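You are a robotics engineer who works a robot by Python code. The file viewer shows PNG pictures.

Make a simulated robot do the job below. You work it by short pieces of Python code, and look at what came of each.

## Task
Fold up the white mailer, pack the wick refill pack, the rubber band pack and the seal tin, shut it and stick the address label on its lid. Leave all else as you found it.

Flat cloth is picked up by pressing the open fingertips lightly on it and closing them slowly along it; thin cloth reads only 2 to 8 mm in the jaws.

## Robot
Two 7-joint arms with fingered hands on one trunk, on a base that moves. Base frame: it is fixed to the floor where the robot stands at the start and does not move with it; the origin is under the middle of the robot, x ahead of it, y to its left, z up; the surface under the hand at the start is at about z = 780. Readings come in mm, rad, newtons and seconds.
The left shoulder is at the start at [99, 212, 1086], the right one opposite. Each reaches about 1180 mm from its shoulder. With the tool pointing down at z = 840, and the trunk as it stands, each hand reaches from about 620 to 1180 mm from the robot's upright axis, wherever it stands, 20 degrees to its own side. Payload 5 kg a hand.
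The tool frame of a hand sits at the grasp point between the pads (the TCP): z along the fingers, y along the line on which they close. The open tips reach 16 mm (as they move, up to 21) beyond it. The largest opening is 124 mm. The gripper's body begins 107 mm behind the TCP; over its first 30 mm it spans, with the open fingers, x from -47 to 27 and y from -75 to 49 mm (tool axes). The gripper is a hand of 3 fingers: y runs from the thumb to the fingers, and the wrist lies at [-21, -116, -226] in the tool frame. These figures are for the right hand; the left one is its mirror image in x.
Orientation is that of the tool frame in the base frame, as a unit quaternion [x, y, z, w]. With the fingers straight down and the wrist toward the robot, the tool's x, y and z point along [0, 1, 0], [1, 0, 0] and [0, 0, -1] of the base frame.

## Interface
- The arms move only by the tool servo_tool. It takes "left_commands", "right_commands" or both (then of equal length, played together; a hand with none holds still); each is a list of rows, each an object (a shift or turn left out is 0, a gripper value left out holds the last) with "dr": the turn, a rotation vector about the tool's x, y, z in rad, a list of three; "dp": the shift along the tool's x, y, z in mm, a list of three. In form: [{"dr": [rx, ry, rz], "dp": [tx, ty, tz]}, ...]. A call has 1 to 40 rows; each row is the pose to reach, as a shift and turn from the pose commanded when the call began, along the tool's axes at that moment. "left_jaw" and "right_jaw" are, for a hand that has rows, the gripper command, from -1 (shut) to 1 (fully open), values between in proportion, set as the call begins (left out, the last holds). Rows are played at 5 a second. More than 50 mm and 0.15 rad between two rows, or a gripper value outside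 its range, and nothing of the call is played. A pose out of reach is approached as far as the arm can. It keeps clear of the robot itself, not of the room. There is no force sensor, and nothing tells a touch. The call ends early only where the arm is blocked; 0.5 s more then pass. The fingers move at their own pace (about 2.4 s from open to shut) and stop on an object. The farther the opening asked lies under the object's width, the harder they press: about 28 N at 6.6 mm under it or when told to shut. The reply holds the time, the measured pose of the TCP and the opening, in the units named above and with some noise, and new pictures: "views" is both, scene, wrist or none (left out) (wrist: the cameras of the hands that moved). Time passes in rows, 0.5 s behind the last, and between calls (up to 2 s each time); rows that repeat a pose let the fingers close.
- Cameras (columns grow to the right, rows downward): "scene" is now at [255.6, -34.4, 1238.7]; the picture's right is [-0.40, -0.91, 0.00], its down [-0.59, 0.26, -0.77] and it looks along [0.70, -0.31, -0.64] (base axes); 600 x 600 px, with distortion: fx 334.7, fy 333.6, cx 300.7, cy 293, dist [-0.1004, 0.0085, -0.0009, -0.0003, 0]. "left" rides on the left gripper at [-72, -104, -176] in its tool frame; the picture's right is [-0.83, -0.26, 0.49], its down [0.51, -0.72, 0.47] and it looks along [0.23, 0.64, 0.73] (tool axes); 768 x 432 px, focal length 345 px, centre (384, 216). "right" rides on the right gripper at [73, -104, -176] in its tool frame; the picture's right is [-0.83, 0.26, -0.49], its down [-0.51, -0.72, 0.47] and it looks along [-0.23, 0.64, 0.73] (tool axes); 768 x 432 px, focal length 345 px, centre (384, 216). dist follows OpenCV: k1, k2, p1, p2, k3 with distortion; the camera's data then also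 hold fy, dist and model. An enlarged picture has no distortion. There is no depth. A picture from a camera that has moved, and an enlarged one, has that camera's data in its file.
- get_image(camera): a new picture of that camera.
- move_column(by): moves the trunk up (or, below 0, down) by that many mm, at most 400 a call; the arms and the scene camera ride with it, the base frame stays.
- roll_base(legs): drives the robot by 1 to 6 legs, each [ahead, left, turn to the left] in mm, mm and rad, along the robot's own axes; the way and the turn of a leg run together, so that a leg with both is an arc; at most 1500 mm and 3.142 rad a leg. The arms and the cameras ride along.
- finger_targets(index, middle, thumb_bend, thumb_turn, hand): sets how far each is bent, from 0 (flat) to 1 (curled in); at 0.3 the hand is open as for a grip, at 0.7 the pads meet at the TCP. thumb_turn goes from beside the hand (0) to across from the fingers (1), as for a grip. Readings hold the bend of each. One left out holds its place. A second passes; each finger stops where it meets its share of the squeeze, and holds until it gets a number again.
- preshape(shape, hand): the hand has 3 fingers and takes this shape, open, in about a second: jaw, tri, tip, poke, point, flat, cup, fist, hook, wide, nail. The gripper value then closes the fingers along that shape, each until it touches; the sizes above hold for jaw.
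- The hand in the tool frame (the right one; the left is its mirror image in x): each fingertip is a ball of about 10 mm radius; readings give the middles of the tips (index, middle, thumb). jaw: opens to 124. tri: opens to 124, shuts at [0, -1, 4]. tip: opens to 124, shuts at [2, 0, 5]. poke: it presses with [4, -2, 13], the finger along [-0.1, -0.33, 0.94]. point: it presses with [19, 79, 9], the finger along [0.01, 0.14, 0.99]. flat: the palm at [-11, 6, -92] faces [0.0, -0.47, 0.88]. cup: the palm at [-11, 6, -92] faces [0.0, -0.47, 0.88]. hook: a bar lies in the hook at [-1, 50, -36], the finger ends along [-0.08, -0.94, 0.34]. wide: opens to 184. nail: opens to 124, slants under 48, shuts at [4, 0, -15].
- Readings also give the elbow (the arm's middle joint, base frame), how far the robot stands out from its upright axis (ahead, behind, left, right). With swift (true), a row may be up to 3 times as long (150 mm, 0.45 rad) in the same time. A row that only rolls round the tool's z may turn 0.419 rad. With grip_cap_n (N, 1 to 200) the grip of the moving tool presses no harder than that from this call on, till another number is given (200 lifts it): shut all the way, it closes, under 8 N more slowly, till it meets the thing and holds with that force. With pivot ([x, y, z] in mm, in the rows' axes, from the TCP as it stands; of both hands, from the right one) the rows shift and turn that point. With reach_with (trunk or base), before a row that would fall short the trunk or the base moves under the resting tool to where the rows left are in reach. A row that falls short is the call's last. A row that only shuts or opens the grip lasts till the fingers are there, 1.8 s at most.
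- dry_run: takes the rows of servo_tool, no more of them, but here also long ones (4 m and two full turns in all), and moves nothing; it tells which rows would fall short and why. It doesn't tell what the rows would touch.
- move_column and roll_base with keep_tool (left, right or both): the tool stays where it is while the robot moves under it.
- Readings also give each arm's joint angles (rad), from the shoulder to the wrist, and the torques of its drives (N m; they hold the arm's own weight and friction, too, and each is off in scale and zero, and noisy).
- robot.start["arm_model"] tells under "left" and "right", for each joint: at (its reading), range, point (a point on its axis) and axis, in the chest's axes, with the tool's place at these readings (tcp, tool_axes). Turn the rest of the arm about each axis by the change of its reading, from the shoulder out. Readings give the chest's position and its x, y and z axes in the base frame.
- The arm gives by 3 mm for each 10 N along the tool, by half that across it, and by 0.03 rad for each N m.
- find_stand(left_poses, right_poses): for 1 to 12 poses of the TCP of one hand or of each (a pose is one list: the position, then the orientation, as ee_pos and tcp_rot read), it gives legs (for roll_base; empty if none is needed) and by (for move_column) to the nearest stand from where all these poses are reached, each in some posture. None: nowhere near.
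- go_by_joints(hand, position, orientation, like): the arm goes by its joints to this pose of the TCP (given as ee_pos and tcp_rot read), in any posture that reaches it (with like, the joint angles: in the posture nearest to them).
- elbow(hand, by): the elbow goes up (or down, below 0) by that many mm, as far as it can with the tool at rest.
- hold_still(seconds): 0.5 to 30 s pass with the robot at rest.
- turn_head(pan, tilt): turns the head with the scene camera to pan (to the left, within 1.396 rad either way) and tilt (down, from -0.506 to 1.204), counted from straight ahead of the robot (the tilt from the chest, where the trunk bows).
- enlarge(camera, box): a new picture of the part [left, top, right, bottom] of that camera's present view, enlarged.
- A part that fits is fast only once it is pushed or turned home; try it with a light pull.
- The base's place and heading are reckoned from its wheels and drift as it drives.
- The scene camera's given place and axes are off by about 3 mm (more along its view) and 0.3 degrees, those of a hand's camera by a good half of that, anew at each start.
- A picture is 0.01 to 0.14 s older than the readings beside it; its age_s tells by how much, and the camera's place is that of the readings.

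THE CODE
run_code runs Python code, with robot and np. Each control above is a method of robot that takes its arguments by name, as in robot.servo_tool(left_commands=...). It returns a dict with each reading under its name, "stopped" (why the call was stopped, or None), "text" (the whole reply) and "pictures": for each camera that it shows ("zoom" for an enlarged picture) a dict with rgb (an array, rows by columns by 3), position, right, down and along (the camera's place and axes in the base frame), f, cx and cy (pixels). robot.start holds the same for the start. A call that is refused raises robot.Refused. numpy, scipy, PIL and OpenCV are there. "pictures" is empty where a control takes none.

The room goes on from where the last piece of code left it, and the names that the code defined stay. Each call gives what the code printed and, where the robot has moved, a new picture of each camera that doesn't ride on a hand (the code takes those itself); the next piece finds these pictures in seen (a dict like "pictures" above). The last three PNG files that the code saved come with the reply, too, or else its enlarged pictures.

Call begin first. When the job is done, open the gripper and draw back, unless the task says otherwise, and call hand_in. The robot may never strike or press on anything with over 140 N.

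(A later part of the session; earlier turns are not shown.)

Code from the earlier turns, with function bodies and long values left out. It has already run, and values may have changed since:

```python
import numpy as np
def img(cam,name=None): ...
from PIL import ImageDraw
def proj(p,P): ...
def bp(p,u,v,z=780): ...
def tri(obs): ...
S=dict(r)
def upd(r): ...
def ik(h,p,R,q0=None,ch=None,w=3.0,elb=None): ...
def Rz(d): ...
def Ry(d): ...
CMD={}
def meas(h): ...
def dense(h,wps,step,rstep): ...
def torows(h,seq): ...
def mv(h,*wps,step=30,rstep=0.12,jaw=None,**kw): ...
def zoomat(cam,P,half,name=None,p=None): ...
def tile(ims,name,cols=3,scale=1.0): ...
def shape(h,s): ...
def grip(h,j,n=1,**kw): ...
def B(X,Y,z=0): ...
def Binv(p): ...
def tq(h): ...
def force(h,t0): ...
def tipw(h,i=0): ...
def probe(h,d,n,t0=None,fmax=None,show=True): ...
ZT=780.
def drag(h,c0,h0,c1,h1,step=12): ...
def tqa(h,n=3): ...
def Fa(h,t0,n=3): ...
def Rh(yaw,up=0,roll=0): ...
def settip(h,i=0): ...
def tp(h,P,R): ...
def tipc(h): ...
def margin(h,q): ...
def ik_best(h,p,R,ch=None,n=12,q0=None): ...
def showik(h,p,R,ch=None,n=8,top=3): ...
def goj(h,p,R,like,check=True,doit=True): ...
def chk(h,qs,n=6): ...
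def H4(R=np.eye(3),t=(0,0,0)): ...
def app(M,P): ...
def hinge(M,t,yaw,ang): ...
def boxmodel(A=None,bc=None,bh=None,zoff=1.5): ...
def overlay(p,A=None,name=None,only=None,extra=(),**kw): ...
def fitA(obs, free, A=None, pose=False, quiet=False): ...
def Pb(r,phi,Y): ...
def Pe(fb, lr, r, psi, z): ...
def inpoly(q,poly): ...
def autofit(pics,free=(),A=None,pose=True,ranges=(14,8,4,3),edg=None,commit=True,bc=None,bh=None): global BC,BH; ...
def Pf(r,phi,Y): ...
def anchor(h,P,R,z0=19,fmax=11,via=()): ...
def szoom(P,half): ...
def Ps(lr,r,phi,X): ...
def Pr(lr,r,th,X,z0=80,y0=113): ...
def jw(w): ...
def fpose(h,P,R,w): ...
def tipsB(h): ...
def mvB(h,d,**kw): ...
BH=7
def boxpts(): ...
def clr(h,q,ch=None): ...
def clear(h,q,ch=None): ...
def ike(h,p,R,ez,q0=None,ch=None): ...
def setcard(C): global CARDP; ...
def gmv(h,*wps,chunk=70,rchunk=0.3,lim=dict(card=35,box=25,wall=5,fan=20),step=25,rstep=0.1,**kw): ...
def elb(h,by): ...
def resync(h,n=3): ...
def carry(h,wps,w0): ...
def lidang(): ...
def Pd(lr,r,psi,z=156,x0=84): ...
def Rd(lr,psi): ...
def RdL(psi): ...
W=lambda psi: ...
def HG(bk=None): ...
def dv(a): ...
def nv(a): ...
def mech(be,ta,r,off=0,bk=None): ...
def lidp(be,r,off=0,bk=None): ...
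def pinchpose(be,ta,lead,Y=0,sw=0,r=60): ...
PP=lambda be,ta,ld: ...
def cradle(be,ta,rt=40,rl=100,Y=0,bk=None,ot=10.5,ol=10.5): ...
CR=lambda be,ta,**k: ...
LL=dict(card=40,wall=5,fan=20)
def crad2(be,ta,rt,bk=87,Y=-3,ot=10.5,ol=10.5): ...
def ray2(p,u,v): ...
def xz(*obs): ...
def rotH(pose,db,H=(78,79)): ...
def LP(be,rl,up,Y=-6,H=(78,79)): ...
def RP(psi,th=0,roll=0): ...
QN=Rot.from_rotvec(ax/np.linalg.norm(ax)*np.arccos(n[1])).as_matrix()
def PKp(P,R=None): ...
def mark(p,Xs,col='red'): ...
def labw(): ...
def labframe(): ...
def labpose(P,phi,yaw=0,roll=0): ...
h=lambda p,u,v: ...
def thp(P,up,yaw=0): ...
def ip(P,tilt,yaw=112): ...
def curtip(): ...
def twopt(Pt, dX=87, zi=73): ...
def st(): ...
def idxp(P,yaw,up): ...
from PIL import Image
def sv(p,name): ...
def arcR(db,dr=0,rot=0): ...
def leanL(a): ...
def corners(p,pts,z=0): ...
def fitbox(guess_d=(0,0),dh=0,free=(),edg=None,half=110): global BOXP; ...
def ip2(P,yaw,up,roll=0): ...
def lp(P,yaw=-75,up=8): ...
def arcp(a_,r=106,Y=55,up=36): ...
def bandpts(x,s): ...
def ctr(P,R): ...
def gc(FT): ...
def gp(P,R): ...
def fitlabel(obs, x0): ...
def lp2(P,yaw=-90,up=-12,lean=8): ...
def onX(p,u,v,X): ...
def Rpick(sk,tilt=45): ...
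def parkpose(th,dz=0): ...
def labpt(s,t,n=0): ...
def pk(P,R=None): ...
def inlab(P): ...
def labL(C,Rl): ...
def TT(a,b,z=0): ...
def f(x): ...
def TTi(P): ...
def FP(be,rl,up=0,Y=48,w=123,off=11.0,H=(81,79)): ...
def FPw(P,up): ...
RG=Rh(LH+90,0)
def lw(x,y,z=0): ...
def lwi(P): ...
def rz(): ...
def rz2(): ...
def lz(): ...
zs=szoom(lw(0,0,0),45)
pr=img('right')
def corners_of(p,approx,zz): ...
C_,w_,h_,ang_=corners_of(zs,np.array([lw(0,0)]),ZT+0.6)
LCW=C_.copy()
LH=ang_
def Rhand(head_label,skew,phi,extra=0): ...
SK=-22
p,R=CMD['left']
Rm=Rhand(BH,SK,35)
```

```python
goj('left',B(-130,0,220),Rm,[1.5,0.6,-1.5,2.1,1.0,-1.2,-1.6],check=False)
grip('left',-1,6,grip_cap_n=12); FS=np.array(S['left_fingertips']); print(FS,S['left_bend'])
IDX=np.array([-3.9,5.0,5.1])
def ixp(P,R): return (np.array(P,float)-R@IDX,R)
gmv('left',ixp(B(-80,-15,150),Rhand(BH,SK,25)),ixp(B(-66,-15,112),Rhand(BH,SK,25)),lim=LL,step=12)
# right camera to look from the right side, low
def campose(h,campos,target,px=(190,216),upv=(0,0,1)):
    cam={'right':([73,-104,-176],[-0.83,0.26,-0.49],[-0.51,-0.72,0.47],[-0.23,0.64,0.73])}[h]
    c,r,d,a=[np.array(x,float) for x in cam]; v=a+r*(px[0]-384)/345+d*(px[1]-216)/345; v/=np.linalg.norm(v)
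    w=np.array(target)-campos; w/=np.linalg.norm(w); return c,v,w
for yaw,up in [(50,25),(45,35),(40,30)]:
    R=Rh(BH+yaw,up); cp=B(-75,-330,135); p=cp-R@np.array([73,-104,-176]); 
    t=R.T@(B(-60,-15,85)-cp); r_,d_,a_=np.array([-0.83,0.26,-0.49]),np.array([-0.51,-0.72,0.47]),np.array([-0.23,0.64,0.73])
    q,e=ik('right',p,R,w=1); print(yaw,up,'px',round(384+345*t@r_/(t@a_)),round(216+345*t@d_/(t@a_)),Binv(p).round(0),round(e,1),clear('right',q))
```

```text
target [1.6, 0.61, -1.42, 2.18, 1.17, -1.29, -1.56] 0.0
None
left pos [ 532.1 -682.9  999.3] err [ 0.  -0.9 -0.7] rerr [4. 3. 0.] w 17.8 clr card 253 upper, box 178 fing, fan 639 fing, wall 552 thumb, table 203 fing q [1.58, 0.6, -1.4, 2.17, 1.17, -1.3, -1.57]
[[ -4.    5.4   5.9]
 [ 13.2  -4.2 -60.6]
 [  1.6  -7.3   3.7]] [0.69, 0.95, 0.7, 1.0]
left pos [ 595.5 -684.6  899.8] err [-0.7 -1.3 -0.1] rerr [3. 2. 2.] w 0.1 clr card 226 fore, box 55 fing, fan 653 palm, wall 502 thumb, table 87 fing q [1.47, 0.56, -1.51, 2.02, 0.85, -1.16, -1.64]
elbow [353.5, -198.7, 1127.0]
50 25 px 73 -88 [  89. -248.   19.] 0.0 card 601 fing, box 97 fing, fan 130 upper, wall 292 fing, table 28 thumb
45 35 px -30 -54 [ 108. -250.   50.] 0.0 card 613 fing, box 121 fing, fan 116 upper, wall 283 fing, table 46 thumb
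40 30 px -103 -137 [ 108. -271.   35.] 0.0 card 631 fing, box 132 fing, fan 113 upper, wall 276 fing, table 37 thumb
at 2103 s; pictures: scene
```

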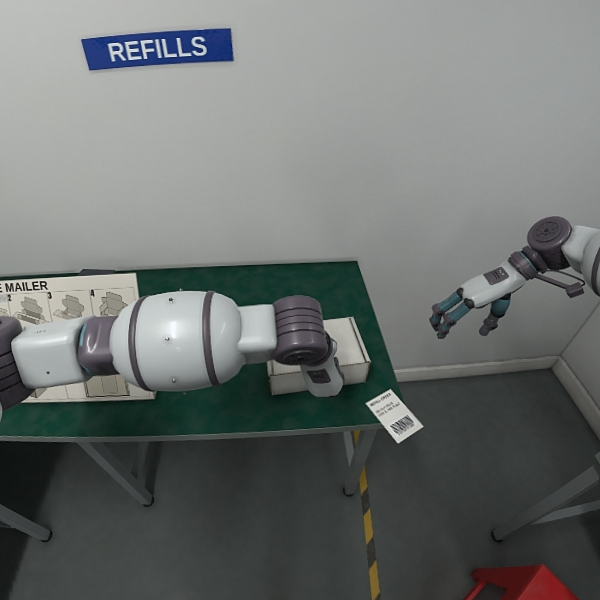

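```python
r_,d_,a_=np.array([-0.83,0.26,-0.49]),np.array([-0.51,-0.72,0.47]),np.array([-0.23,0.64,0.73])
cands=[]
for cp in [B(-70,-360,130),B(-70,-400,135),B(-30,-380,130)]:
  for yaw in range(55,105,8):
    for up in range(10,55,8):
      for roll in (-15,0,15):
        R=Rh(BH+yaw,up,roll); p=cp-R@np.array([73,-104,-176]); t=R.T@(B(-40,-15,85)-cp)
        u,v=384+345*t@r_/(t@a_),216+345*t@d_/(t@a_)
        if 170<u<290 and 90<v<300 and Binv(p)[2]>45: cands.append((cp,yaw,up,roll,u,v,p,R))
print(len(cands))
res=[]
for cp,yaw,up,roll,u,v,p,R in cands:
    q,e=ik('right',p,R,w=1); c=clr('right',q)
    if e<1 and c['fan'][0]>70 and c['box'][0]>30: res.append((c['fan'][0],Binv(cp).round(0).tolist(),yaw,up,roll,round(u),round(v),Binv(p).round(0).tolist(),q.round(1).tolist(),p,R))
res.sort(key=lambda x:-x[0])
for r in res[:10]: print(round(r[0]),r[1:9])
```

```text
42
272 ([-30.0, -380.0, 130.0], 79, 50, 15, 285, 223, [35.0, -177.0, 88.0], [1.4, 0.5, -1.4, 0.4, 2.9, -1.8, -1.8])
263 ([-30.0, -380.0, 130.0], 71, 50, 15, 234, 205, [62.0, -188.0, 88.0], [1.4, 0.5, -1.3, 0.4, 2.9, -1.6, -1.8])
258 ([-30.0, -380.0, 130.0], 71, 42, 15, 253, 160, [60.0, -196.0, 59.0], [1.4, 0.5, -1.5, 0.5, 2.9, -1.6, -1.8])
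248 ([-30.0, -380.0, 130.0], 63, 50, 15, 177, 186, [88.0, -203.0, 88.0], [1.4, 0.5, -1.2, 0.5, 2.9, -1.5, -1.8])
244 ([-30.0, -380.0, 130.0], 63, 42, 15, 197, 141, [85.0, -210.0, 59.0], [1.4, 0.5, -1.4, 0.5, 2.9, -1.4, -1.8])
243 ([-30.0, -380.0, 130.0], 87, 50, 0, 261, 202, [53.0, -182.0, 97.0], [1.4, 0.5, -1.4, 0.5, 2.9, -1.6, -2.0])
237 ([-30.0, -380.0, 130.0], 87, 42, 0, 288, 159, [53.0, -189.0, 69.0], [1.5, 0.5, -1.5, 0.6, 2.9, -1.6, -2.0])
232 ([-30.0, -380.0, 130.0], 79, 50, 0, 212, 175, [80.0, -196.0, 97.0], [1.4, 0.5, -1.3, 0.6, 2.9, -1.5, -1.9])
227 ([-30.0, -380.0, 130.0], 79, 42, 0, 240, 131, [79.0, -202.0, 69.0], [1.4, 0.6, -1.4, 0.6, 2.9, -1.4, -2.0])
225 ([-30.0, -380.0, 130.0], 103, 50, -15, 277, 217, [42.0, -176.0, 113.0], [1.4, 0.6, -1.4, 0.6, 2.9, -1.7, -2.1])
at 2103 s; pictures: none, as the robot has not moved
```

```python
res=[]
for cp in [B(-70,-370,170),B(-70,-370,200),B(-110,-360,170)]:
  for yaw in range(55,100,8):
    for up in range(10,45,8):
      for roll in (0,12,24):
        R=Rh(BH+yaw,up,roll); p=cp-R@np.array([73,-104,-176]); t=R.T@(B(-40,-15,85)-cp)
        u,v=384+345*t@r_/(t@a_),216+345*t@d_/(t@a_)
        if 170<u<300 and 85<v<300 and Binv(p)[2]>55:
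            q,e=ik('right',p,R,w=1); c=clr('right',q)
            if e<1 and c['fan'][0]>70 and c['box'][0]>30: res.append((margin('right',q),c['fan'][0],Binv(cp).round(0).tolist(),yaw,up,roll,round(u),round(v),Binv(p).round(0).tolist(),q.round(1).tolist(),p,R))
res.sort(key=lambda x:-x[0])
for r in res[:8]: print(round(r[0],2),round(r[1]),r[2:10])
```

```text
0.13 157 ([-70.0, -370.0, 200.0], 79, 26, 0, 297, 127, [34.0, -216.0, 87.0], [1.6, 0.8, -1.7, 1.1, 2.7, -1.1, -1.8])
0.11 149 ([-70.0, -370.0, 200.0], 71, 26, 0, 249, 100, [55.0, -232.0, 87.0], [1.6, 0.8, -1.6, 1.1, 2.7, -1.0, -1.8])
0.09 164 ([-70.0, -370.0, 200.0], 71, 26, 12, 296, 140, [20.0, -215.0, 77.0], [1.6, 0.8, -1.7, 1.0, 2.8, -1.2, -1.7])
0.07 155 ([-70.0, -370.0, 200.0], 63, 26, 12, 246, 123, [41.0, -229.0, 77.0], [1.6, 0.8, -1.7, 1.0, 2.8, -1.1, -1.6])
0.05 145 ([-70.0, -370.0, 200.0], 55, 26, 12, 188, 106, [59.0, -246.0, 77.0], [1.6, 0.8, -1.6, 1.0, 2.8, -1.0, -1.6])
0.03 168 ([-70.0, -370.0, 200.0], 63, 26, 24, 295, 162, [6.0, -210.0, 74.0], [1.6, 0.7, -1.7, 1.0, 2.8, -1.3, -1.5])
0.03 152 ([-70.0, -370.0, 200.0], 79, 34, 0, 270, 170, [37.0, -203.0, 112.0], [1.6, 0.8, -1.6, 1.0, 2.8, -1.2, -1.8])
0.03 158 ([-70.0, -370.0, 170.0], 79, 34, 0, 285, 145, [37.0, -203.0, 82.0], [1.5, 0.8, -1.6, 1.0, 2.8, -1.2, -1.9])
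at 2103 s; pictures: none, as the robot has not moved
```

```python
R=Rh(BH+71,26,0); VIEW=(B(-70,-370,200)-R@np.array([73,-104,-176]),R)
gmv('right',(VIEW[0]+[0,-10,50],R),VIEW,lim=LL)
pr=img('right'); sv(pr,'r.png'); zr=zoomat('right',B(-65,-15,105),60); sv(zr,'z.png'); sv(img('left'),'l.png')
print(tipsB('left').round(1))
```

```text
right pos [ 767.3 -867.1  867.6] err [ 2.7 -0.6  0.2] rerr [3. 4. 3.] w 89.7 clr card 580 fing, box 112 fing, fan 137 upper, wall 324 palm, table 95 thumb q [1.41, 0.79, -1.29, 1.05, 2.48, -1.1, -1.63]
elbow [355.5, -1169.2, 1141.0]
[[ -67.3  -15.6  109.9]
 [-113.1   -4.6  156.5]
 [ -60.5  -16.6  125.2]]
at 2114 s; pictures: scene, r.png, z.png, l.png
```

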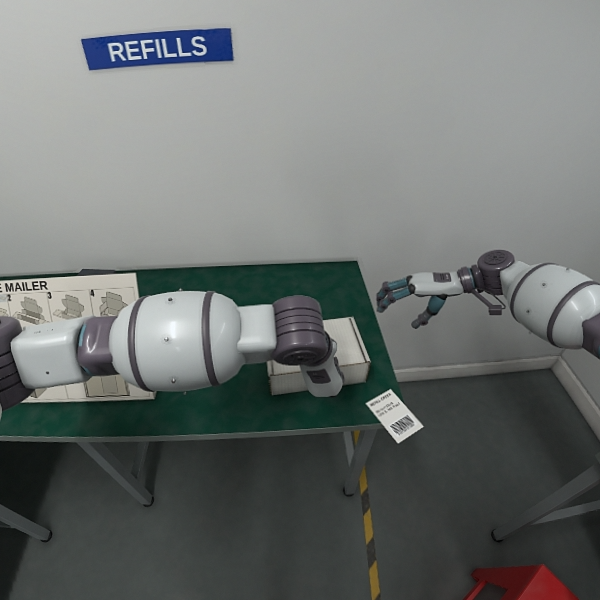

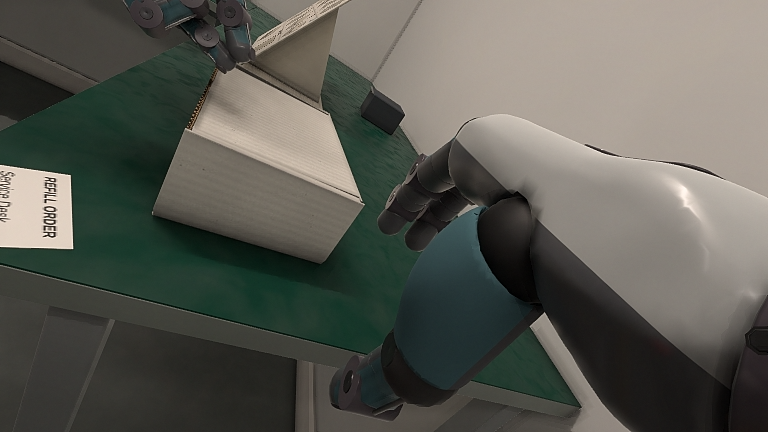

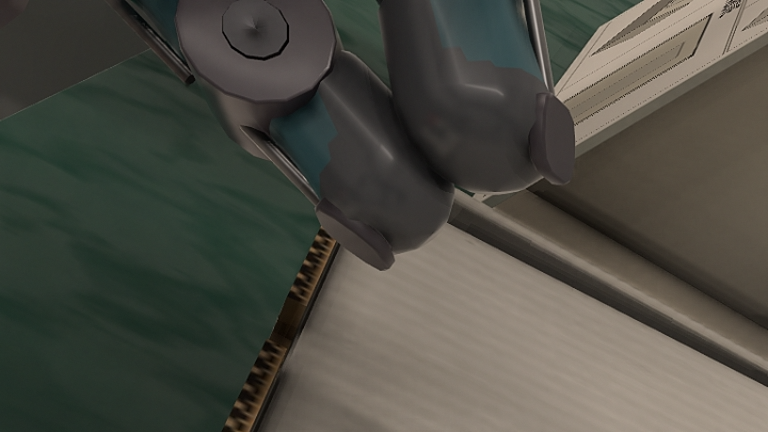

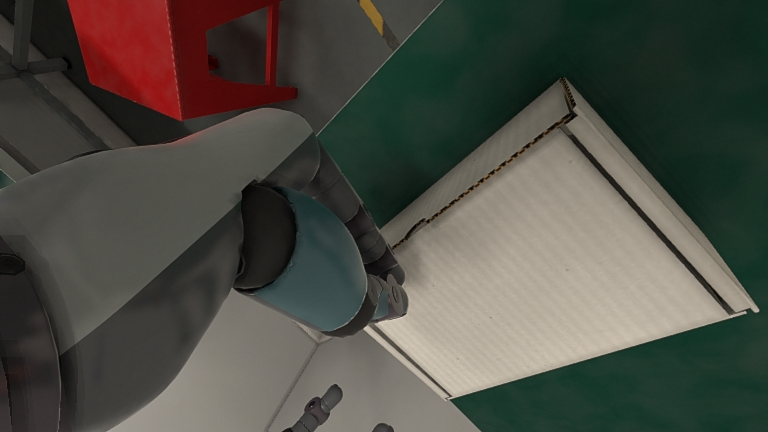

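```python
import cv2
R=Rh(BH+73,32,0); VIEW=(B(-70,-370,195)-R@np.array([73,-104,-176]),R)
gmv('right',VIEW,lim=LL)
def side(Y=-15,X0=-120,X1=0,Z0=65,Z1=135,sc=7,half=None,p=None):
    p=p or zoomat('right',B((X0+X1)/2,Y,(Z0+Z1)/2),half or (X1-X0)*0.95)
    xs=np.arange(X0,X1,1/sc); zs_=np.arange(Z1,Z0,-1/sc); XX,ZZ=np.meshgrid(xs,zs_)
    W=B(0,Y,0)+XX[...,None]*(Rz(BH)@np.array([1.,0,0]))+ZZ[...,None]*np.array([0,0,1.])
    uv=proj(p,W.reshape(-1,3)).reshape(*XX.shape,2).astype(np.float32)
    im=cv2.remap(p['rgb'],uv[...,0],uv[...,1],cv2.INTER_LINEAR); im=np.clip(im*1.25,0,255).astype(np.uint8); im=Image.fromarray(im); dr=ImageDraw.Draw(im,'RGBA')
    for x in range(int(np.ceil(X0/10))*10,X1,10): dr.line([((x-X0)*sc,0),((x-X0)*sc,im.size[1])],fill=(255,255,0,45)); dr.text(((x-X0)*sc+2,2),str(x),fill=(255,255,0))
    for z in range(int(np.ceil(Z0/10))*10,Z1,10): dr.line([(0,(Z1-z)*sc),(im.size[0],(Z1-z)*sc)],fill=(255,255,0,45)); dr.text((2,(Z1-z)*sc),str(z),fill=(255,255,0))
    for i in (0,2):
        t=tipsB('left')[i]; u,v=(t[0]-X0)*sc,(Z1-t[2])*sc; dr.ellipse([u-3,v-3,u+3,v+3],outline=(0,255,0))
    return im
side(Z1=145).save('s.png'); sv(img('right'),'r.png')
```

```text
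right pos [ 763.3 -854.4  881.7] err [ 3.7 -1.8  0.8] rerr [ 3. -5. -3.] w 89.7 clr card 576 fing, box 119 fing, fan 137 upper, wall 328 palm, table 100 thumb q [1.35, 0.78, -1.19, 1.03, 2.52, -1.16, -1.68]
elbow [347.0, -1159.9, 1122.5]
at 2118 s; pictures: scene, s.png, r.png
```

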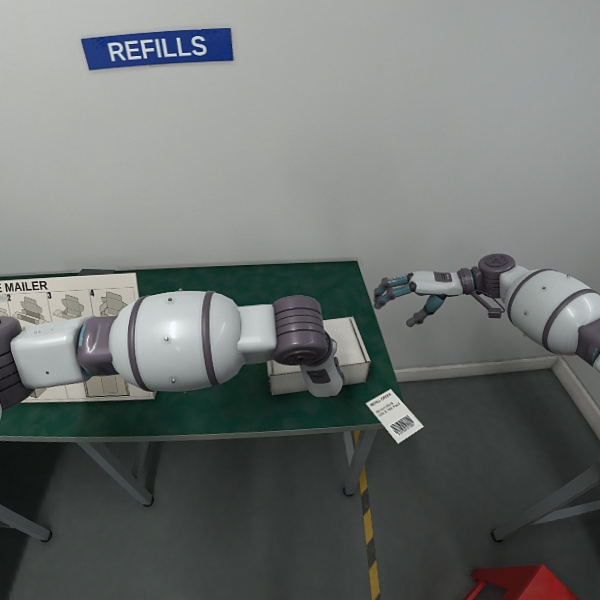

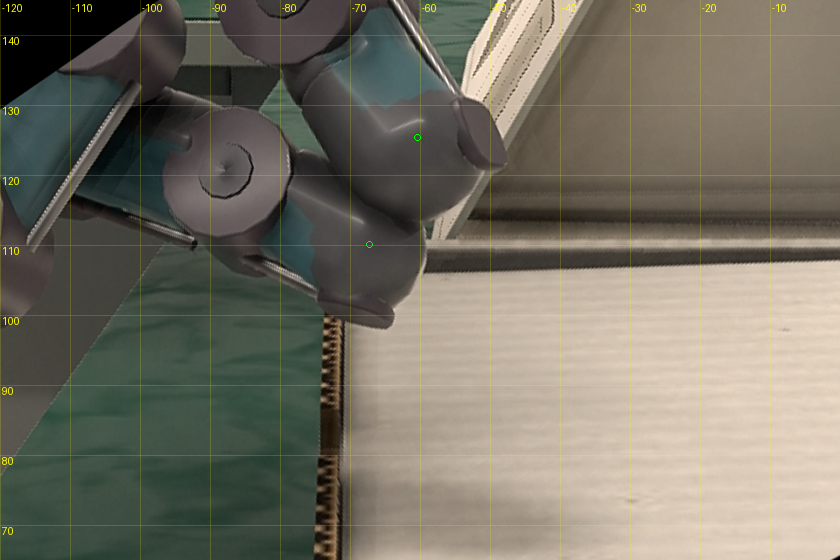

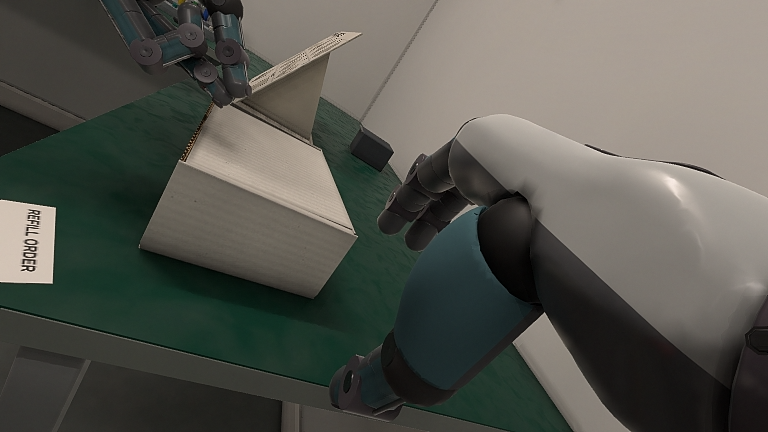

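```python
R12=Rhand(BH,SK,13)
gmv('left',ixp(B(-55,-15,105),R12),ixp(B(-55,-15,96),R12),lim=LL,step=6)
upd(robot.hold_still(seconds=0.5)); t0L=tqa('left')
for zz in [94,93,92,91,90,89,88,87,86]:
    mv('left',ixp(B(-55,-15,zz),R12),verbose=False); F=force('left',t0L); print(zz,tipsB('left')[0].round(1),F.round(1))
    if zz==91: s1=side(Z0=60,Z1=125)
    if F[2]>2.0: break
s2=side(Z0=60,Z1=125); tile([s1,s2],'s.png',1,1) if zz<=91 else s2.save('s.png')
mv('left',ixp(B(-55,-15,100),R12),step=5,verbose=False)
```

```text
left pos [ 606.6 -681.1  884.3] err [1.3 0.  1. ] rerr [-0.  2.  1.] w 0.1 clr card 227 fore, box 31 fing, fan 657 palm, wall 505 thumb, table 54 fing q [1.42, 0.56, -1.57, 2.04, 0.54, -1.15, -1.58]
elbow [343.4, -201.6, 1102.7]
94 [-53.8 -15.9  94.1] [-0.7  0.7  0.8]
93 [-54.4 -16.7  92.8] [ 0.2  0.3 -0.3]
92 [-53.4 -15.8  93. ] [ 0.1  0.3 -0.3]
91 [-54.3 -16.   90.1] [-0.1  0.  -0.1]
90 [-53.5 -16.8  90.5] [-0.9  0.8  1.1]
89 [-54.5 -16.1  88.2] [ 0.8 -0.1 -1.2]
88 [-53.1 -16.4  87.6] [ 1.6 -0.7 -1. ]
87 [-53.2 -15.2  88. ] [ 0.  -0.4  1.9]
86 [-53.3 -15.3  87.7] [-0.1 -0.1  3.2]
at 2134 s; pictures: scene, s.png
```

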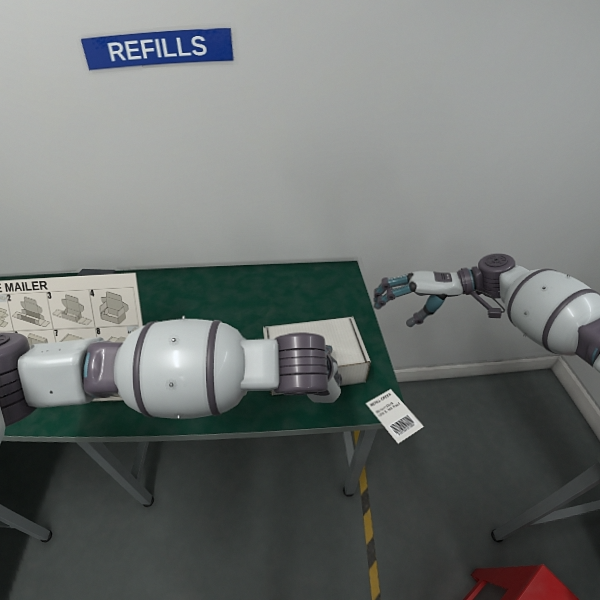

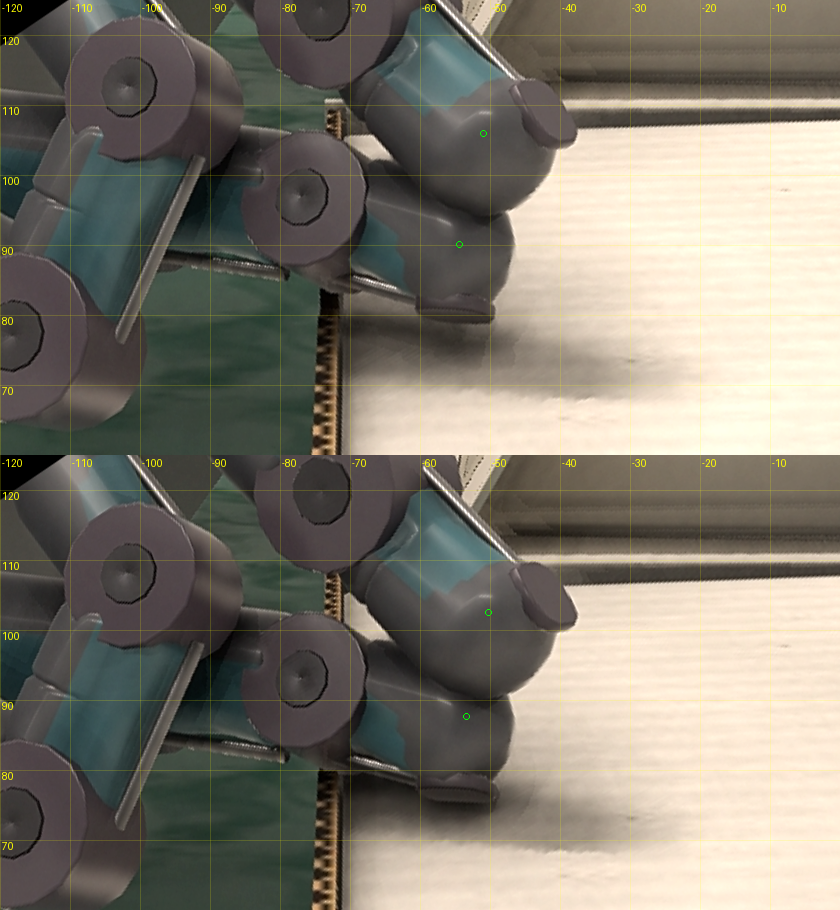

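```python
ZC=87.3
gmv('left',ixp(B(-110,-30,125),Rhand(BH,SK,13)),lim=LL,step=15)
grip('left',jw(20),5)
RPK=Rhand(LH,SK,0); hd=Rz(LH+SK)@np.array([1.,0,0]); PIN=lw(-48,6,0)
wps=[pk(PIN-hd*60+[0,90,110],Rhand(LH-10,SK,8)),pk(PIN-hd*55+[0,0,60]),pk(PIN-hd*45)]
print(robot.dry_run(left_commands=torows('left',dense('left',wps+[pk(PIN)],50,0.15)))['text'][:400])
gmv('left',*wps,lim=LL,step=18)
print([lwi(tipw('left',i)).round(1) for i in range(3)],S['left_gripper_width'])
pl=img('left'); sv(pl,'l.png'); sv(img('right'),'r.png'); sv(szoom(lw(-50,0,0),55),'z.png')
```

```text
left pos [ 554.1 -709.1  913. ] err [-1.1 -0.9  0.7] rerr [-1.  3. -3.] w 0.1 clr card 229 upper, box 93 fing, fan 620 palm, wall 561 thumb, table 81 fing q [1.42, 0.52, -1.57, 2.15, 0.51, -1.28, -1.5]
elbow [354.6, -216.2, 1100.5]
every row is in reach
left fingertips at the last pose, as now bent (base frame): [[482.0, -867.0, 760.0], [426.0, -887.0, 795.0], [484.0, -859.0, 800.0]]
left pos [ 434.7 -873.5  780.2] err [-0.3  0.3 -0.1] rerr [-1. -2. -2.] w 17.9 clr card 267 upper, box 222 upper, fan 413 fore, wall 703 upper, table -69 fing q [1.07, -0.01, -1.77, 1.75, -0.11, -1.73, -1.12]
elbow [299.5, -471.1, 946.4]
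[array([-93.2,  20.3, -20.8]), array([-149.7,   34.2,   13.9]), array([-86.8,  25.7,  18.8])] 17.9
at 2146 s; pictures: scene, l.png, r.png, z.png
```

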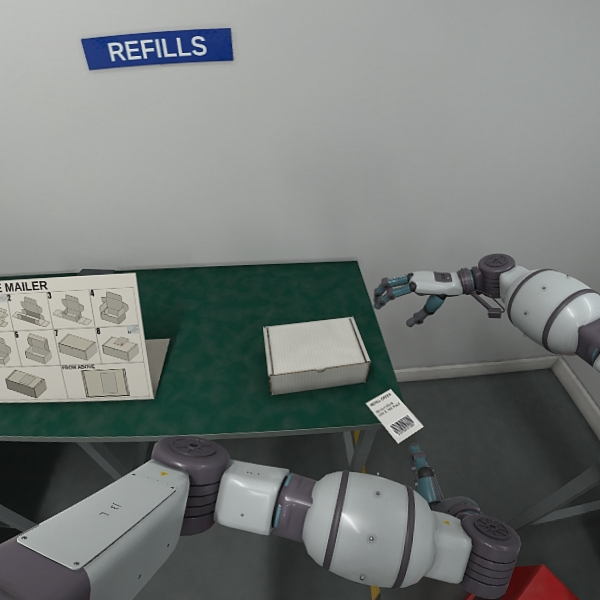

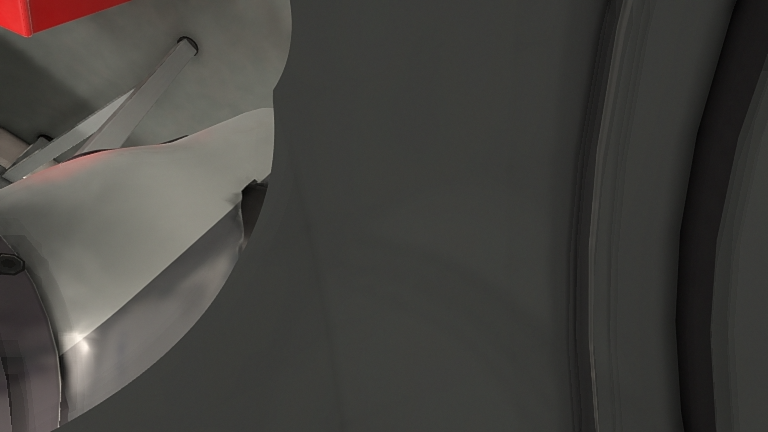

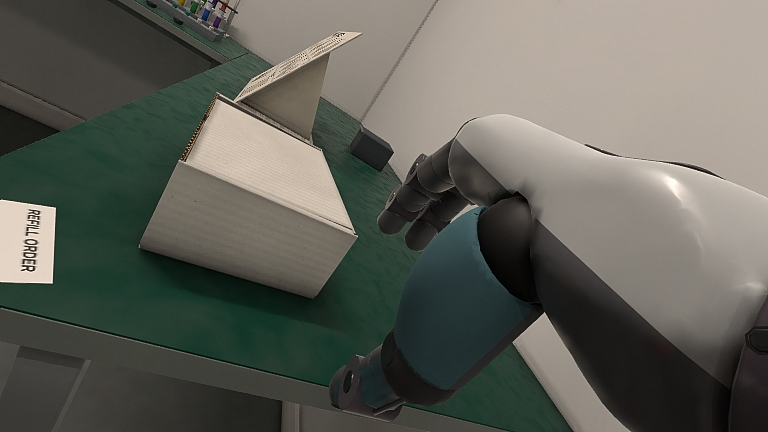

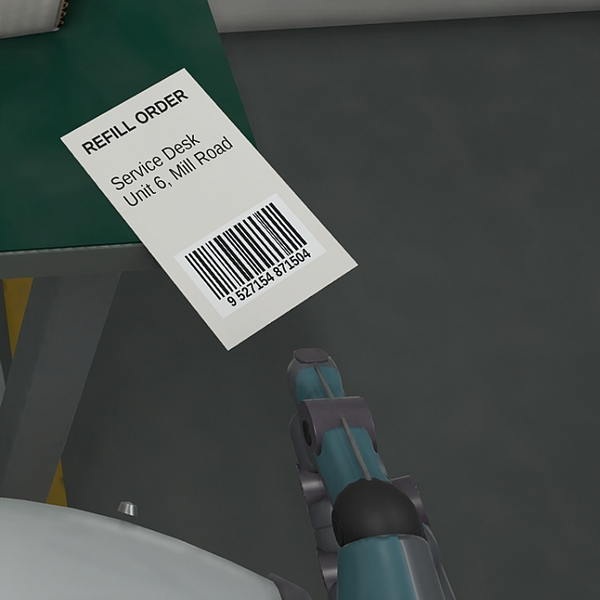

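```python
mv('left',pk(PIN-hd*18),step=8,verbose=False)
def zsm():
    z=szoom(lw(-50,5,5),30); im=Image.fromarray(z['rgb']); dr=ImageDraw.Draw(im)
    for X in [tipw('left',0),tipw('left',2),PIN]:
        u,v=proj(z,X); dr.ellipse([u-3,v-3,u+3,v+3],outline=(0,255,0))
    return im
a=zsm()
mv('left',pk(PIN+hd*1),step=4,verbose=False); b=zsm()
print([lwi(tipw('left',i)).round(1) for i in range(3)],S['left_gripper_width'])
tile([a,b],'t.png',2,0.9); sv(img('left'),'l.png')
```

```text
[array([-51.1,   2.5, -19.7]), array([-107.6,   16.3,   15.1]), array([-44.7,   7.8,  19.9])] 17.9
at 2148 s; pictures: scene, t.png, l.png
```

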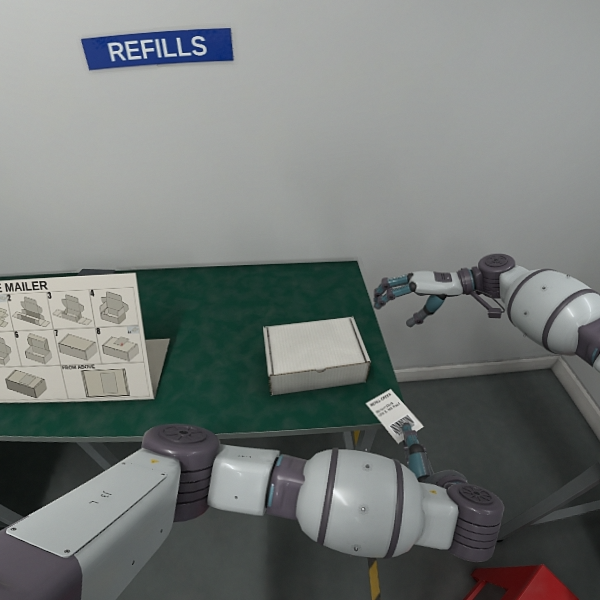

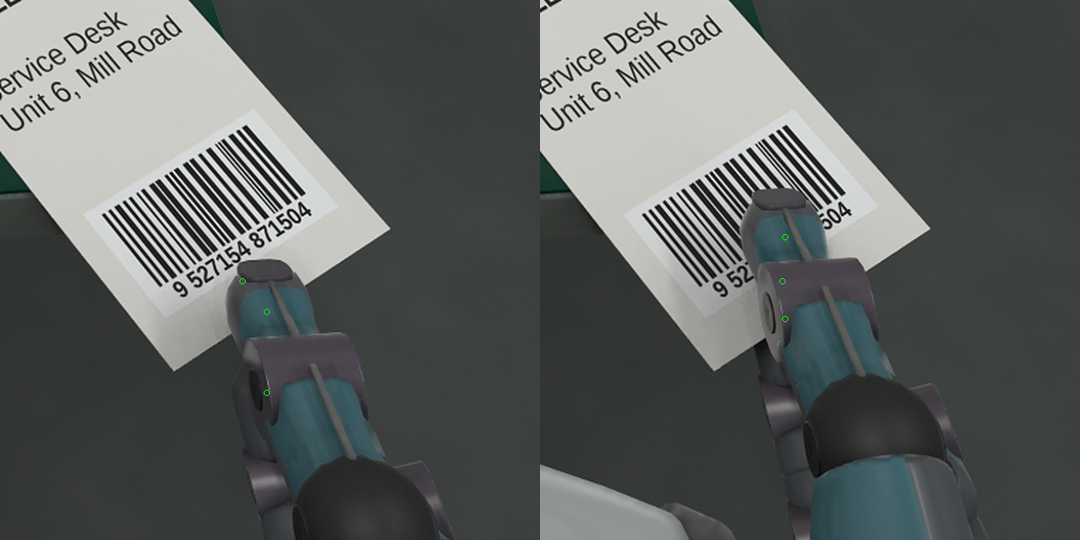

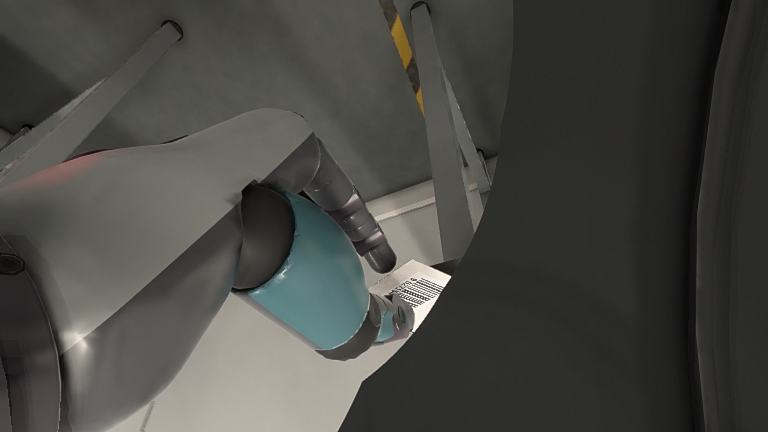

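```python
grip('left',-1,6,grip_cap_n=12); print(S['left_fingertips'],S['left_gripper_width'])
a=szoom(lw(-10,5,5),45)
mv('left',pk(PIN+hd*1+[0,0,12]),step=3,verbose=False)
b=szoom(lw(-10,5,5),45)
mv('left',pk(PIN+hd*22+[0,25,50]),step=8,verbose=False)
tile([Image.fromarray(x['rgb']) for x in (a,b)],'t.png',2,0.9); sv(img('right'),'r.png')
```

```text
[[-3.8, 4.0, 4.9], [12.8, -5.0, -69.0], [1.4, -9.8, 4.2]] 0.0
at 2153 s; pictures: scene, t.png, r.png
```

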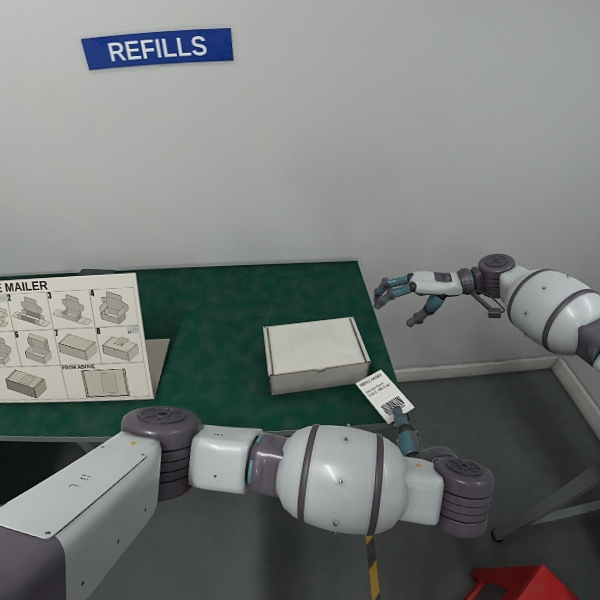

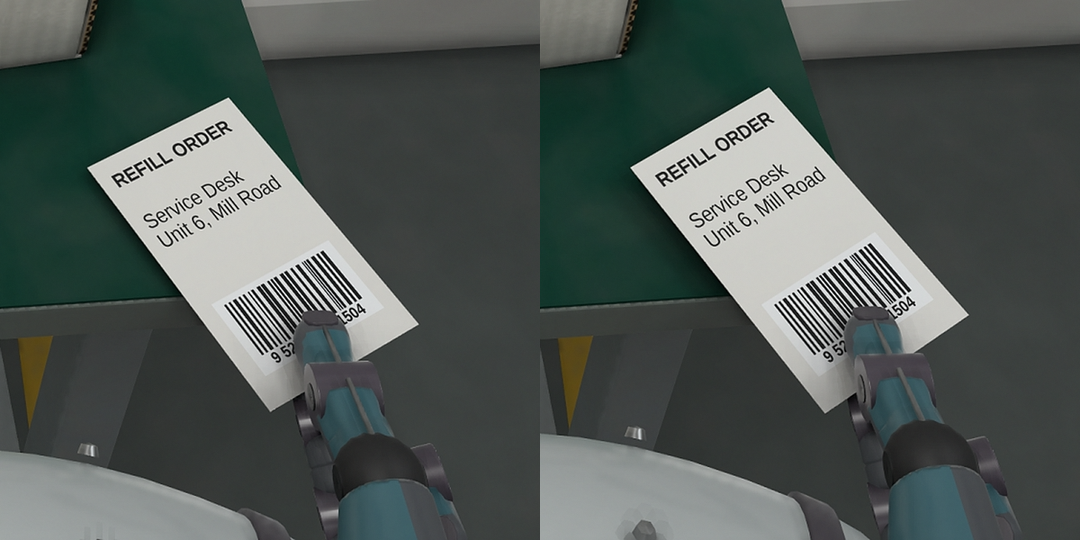

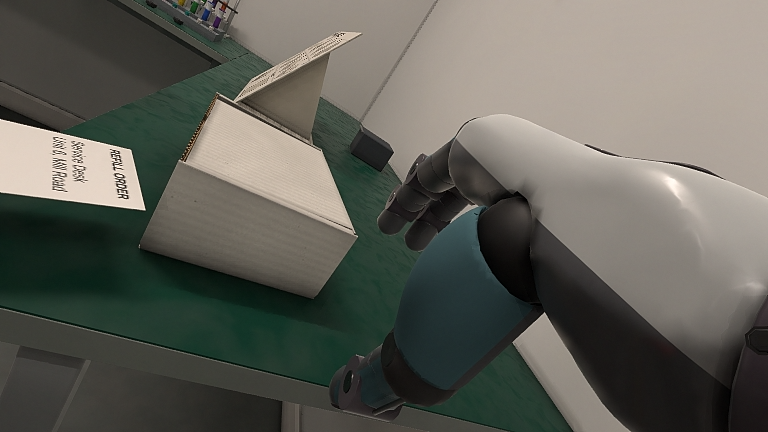

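```python
mv('left',pk(PIN+hd*15+[0,25,135]),step=12,verbose=False)
zs=szoom(lw(15,15,135),50); sv(zs,'z.png'); zs_pose=meas('left')
gmv('left',pk(B(-110,-80,140),Rhand(BH+8,SK,3)),pk(B(-50,-15,135),Rhand(BH-3,SK,8)),lim=LL,step=14,rstep=0.06)
zr=zoomat('right',B(0,-20,115),115); sv(zr,'r.png'); zl=zoomat('left',B(10,-20,120),120); sv(zl,'l.png')
```

```text
left pos [ 608.5 -679.6  915.1] err [-0.6 -0.7 -0.5] rerr [ 2. -4.  1.] w 0.0 clr card 234 fore, box 36 fing, fan 660 palm, wall 509 thumb, table 77 fing q [1.38, 0.58, -1.5, 2.09, 0.47, -1.19, -1.67]
elbow [329.6, -191.2, 1092.2]
at 2160 s; pictures: scene, z.png, r.png, l.png
```

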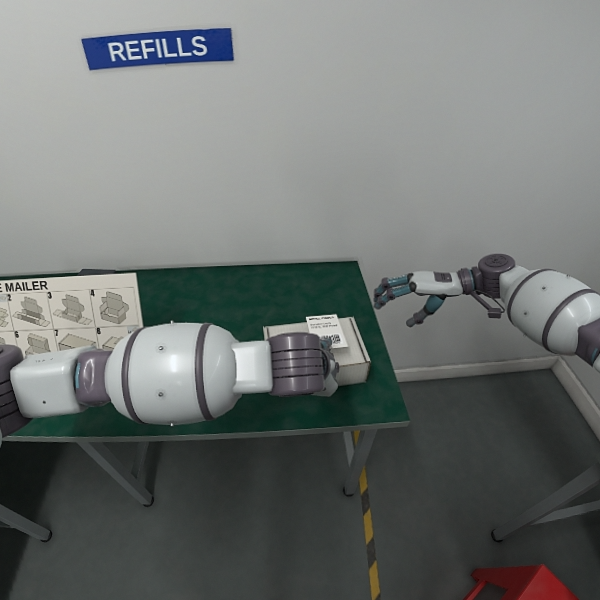

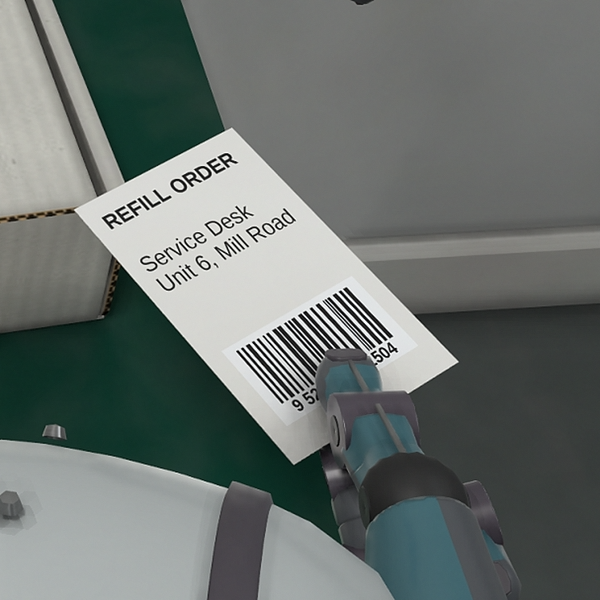

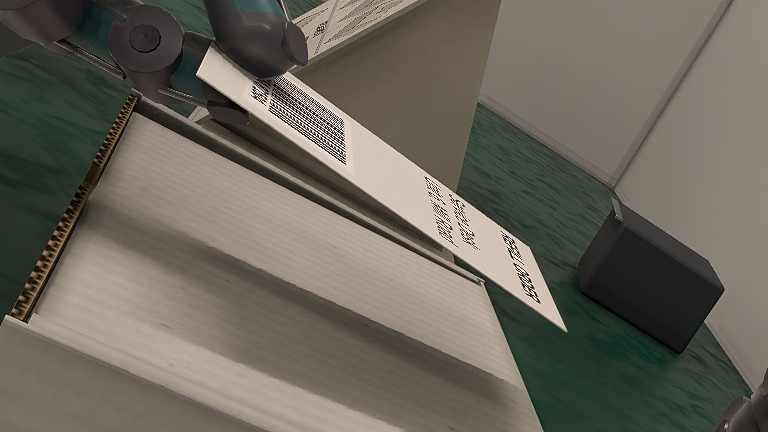

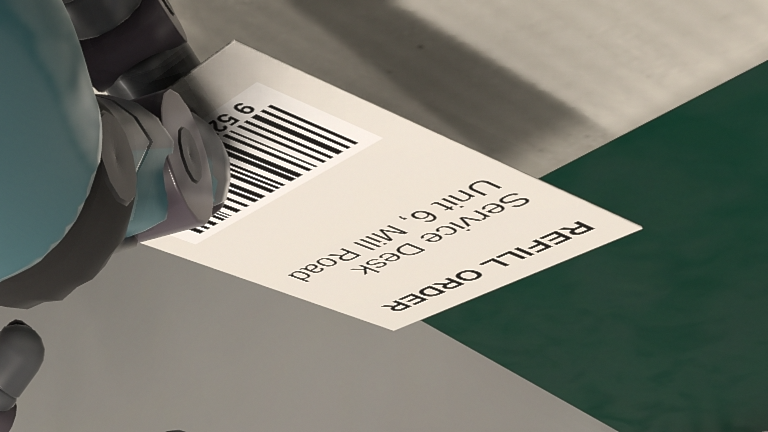

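```python
zs=szoom(B(10,-20,120),55); sv(zs,'z.png')
for n,o in [('BL',[(zl,642,228),(zr,527,245)]),('BR',[(zl,393,331),(zr,567,331)]),('FR',[(zl,141,241),(zr,195,74)])]:
    X,r=tri(o); print(n,Binv(X).round(1),r)
c,R=fitlabel([(zl,(57,38),(642,228)),(zr,(57,38),(527,245)),(zl,(57,-38),(393,331)),(zr,(57,-38),(567,331)),(zl,(-57,-38),(141,241)),(zr,(-57,-38),(195,74)),(zl,(-57,38),(235,40))],[0,-20,125,0,0,8])
print(tipsB('left').round(1))
```

```text
BL [ 51.5  16.1 121.3] [1.2 1.2]
BR [ 51.2 -60.3 119.5] [1.4 1.4]
FR [-52.4 -37.1 134.4] [11.8 11.8]
label [  0.1 -19.4 124.9   0.1  -1.3   7.1] res 102.2
  FL [-56.5  18.7 131.1]  FR [-56.5 -57.3 132.8]  BL [ 56.6  18.5 116.9]  BR [ 56.7 -57.5 118.7]
[[ -51.8  -14.8  125.1]
 [-121.3    5.   159.7]
 [ -50.   -15.8  141. ]]
at 2160 s; pictures: z.png
```

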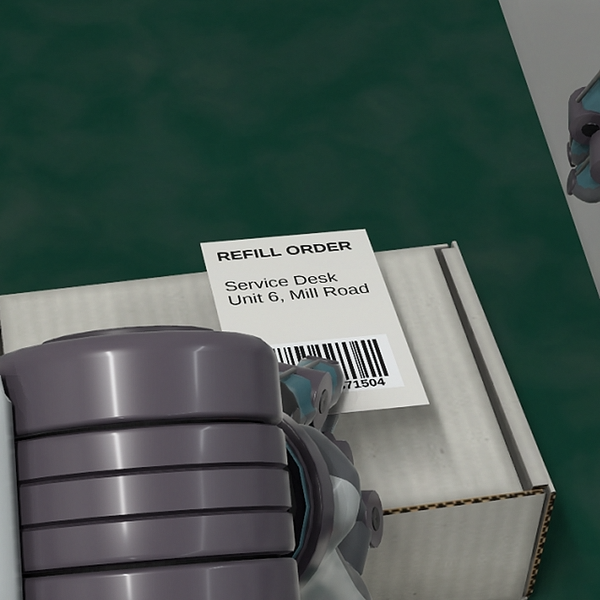

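```python
c,R=fitlabel([(zl,(57,38),(642,228)),(zr,(57,38),(527,245)),(zl,(57,-38),(393,331)),(zr,(57,-38),(567,331)),(zr,(-57,-38),(195,74)),(zl,(-57,38),(235,40)),(zs,(57,38),(201,243)),(zs,(57,-38),(365,229)),(zs,(-57,-38),(429,403))],[0,-20,125,0,0,8])
p,Rc=CMD['left']; LCt=Rc.T@(c-p); LRt=Rc.T@R
print('index in label',R.T@(tipw('left',0)-c))
# lid's outline in the scene picture
for n,uv in [('backR',(437,247)),('frontR',(521,487))]: print(n,Binv(bp(zs,*uv,ZT+78)).round(1))
```

```text
label [ -5.  -21.9 125.7  -1.2   0.2   6. ] res 7.1
  FL [-60.9  17.2 131.9]  FR [-62.5 -58.8 131.5]  BL [ 52.4  14.9 119.9]  BR [ 50.9 -61.1 119.6]
index in label [-46.6   6.2  -5.6]
backR [  73.2 -107.4   78. ]
frontR [ -70.1 -104.1   78. ]
at 2160 s; pictures: none, as the robot has not moved
```

```python
PHI=9.5
def labat(dz,X=3.5,Y=-21,phi=PHI): return labL(B(X,Y,79+57*np.sin(np.radians(phi))+dz),Rz(BH)@Ry(phi))
mv('left',labat(20),labat(5),step=6,rstep=0.04,verbose=False); upd(robot.hold_still(seconds=0.5))
print(tipsB('left').round(1), Binv(CMD['left'][0]+CMD['left'][1]@IDX).round(1))
zr=zoomat('right',B(0,-20,85),100); sv(zr,'r.png'); zl=zoomat('left',B(10,-20,85),120); sv(zl,'l.png'); zs=szoom(B(5,-20,80),55); sv(zs,'z.png')
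```

```text
[[ -42.   -14.    96.1]
 [-109.7    4.5  134.9]
 [ -39.2  -15.   111.9]] [-41.5 -13.9  99. ]
at 2162 s; pictures: scene, r.png, l.png, z.png
```

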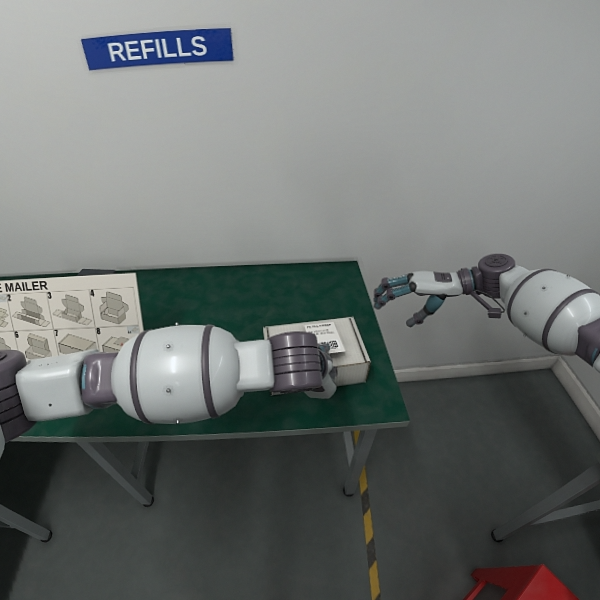

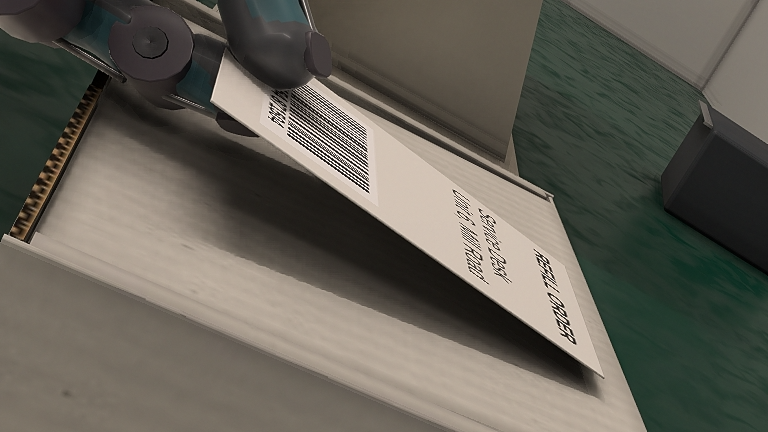

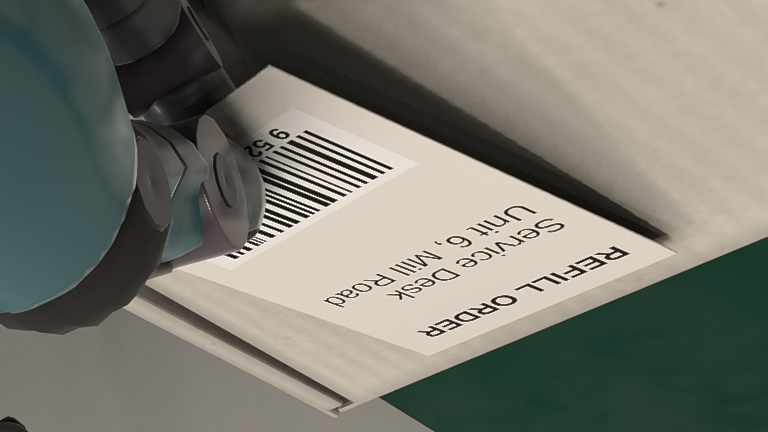

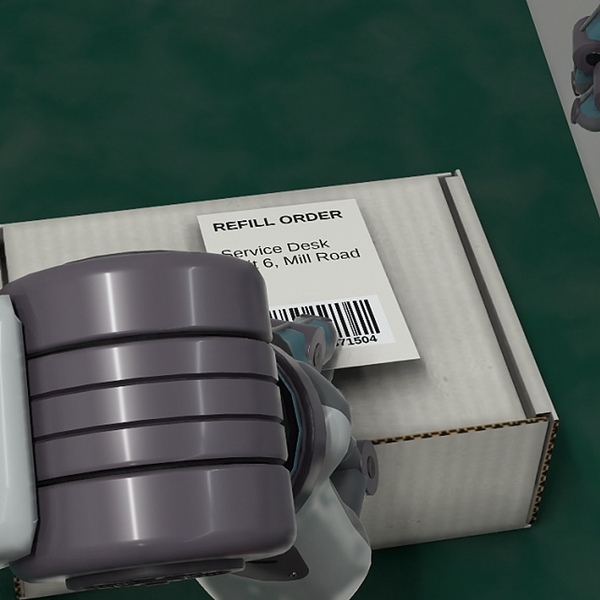

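```python
c,R=fitlabel([(zl,(57,38),(678,252)),(zl,(57,-38),(428,355)),(zr,(57,-38),(603,376)),(zr,(-57,-38),(210,100)),(zl,(-57,38),(270,65)),(zs,(57,38),(196,215)),(zs,(57,-38),(355,198)),(zs,(-57,-38),(420,358))],[3,-20,93,0,0,9])
mv('left',labat(2),step=1,verbose=False)
print(tipsB('left').round(1),S['left_bend'])
zr=zoomat('right',B(0,-20,85),100); sv(zr,'r.png'); zl=zoomat('left',B(10,-20,85),120); sv(zl,'l.png')
```

```text
label [  4.5 -20.8  93.3  -0.2  -0.2   9.6] res 6.3
  FL [-51.6  17.4 102.7]  FR [-51.8 -58.6 102.9]  BL [60.9 17.  83.7]  BR [ 60.6 -59.   83.9]
[[ -42.6  -14.6   93. ]
 [-110.3    3.9  131.8]
 [ -39.8  -15.5  108.8]] [0.7, 1.0, 0.7, 1.0]
at 2163 s; pictures: scene, r.png, l.png
```

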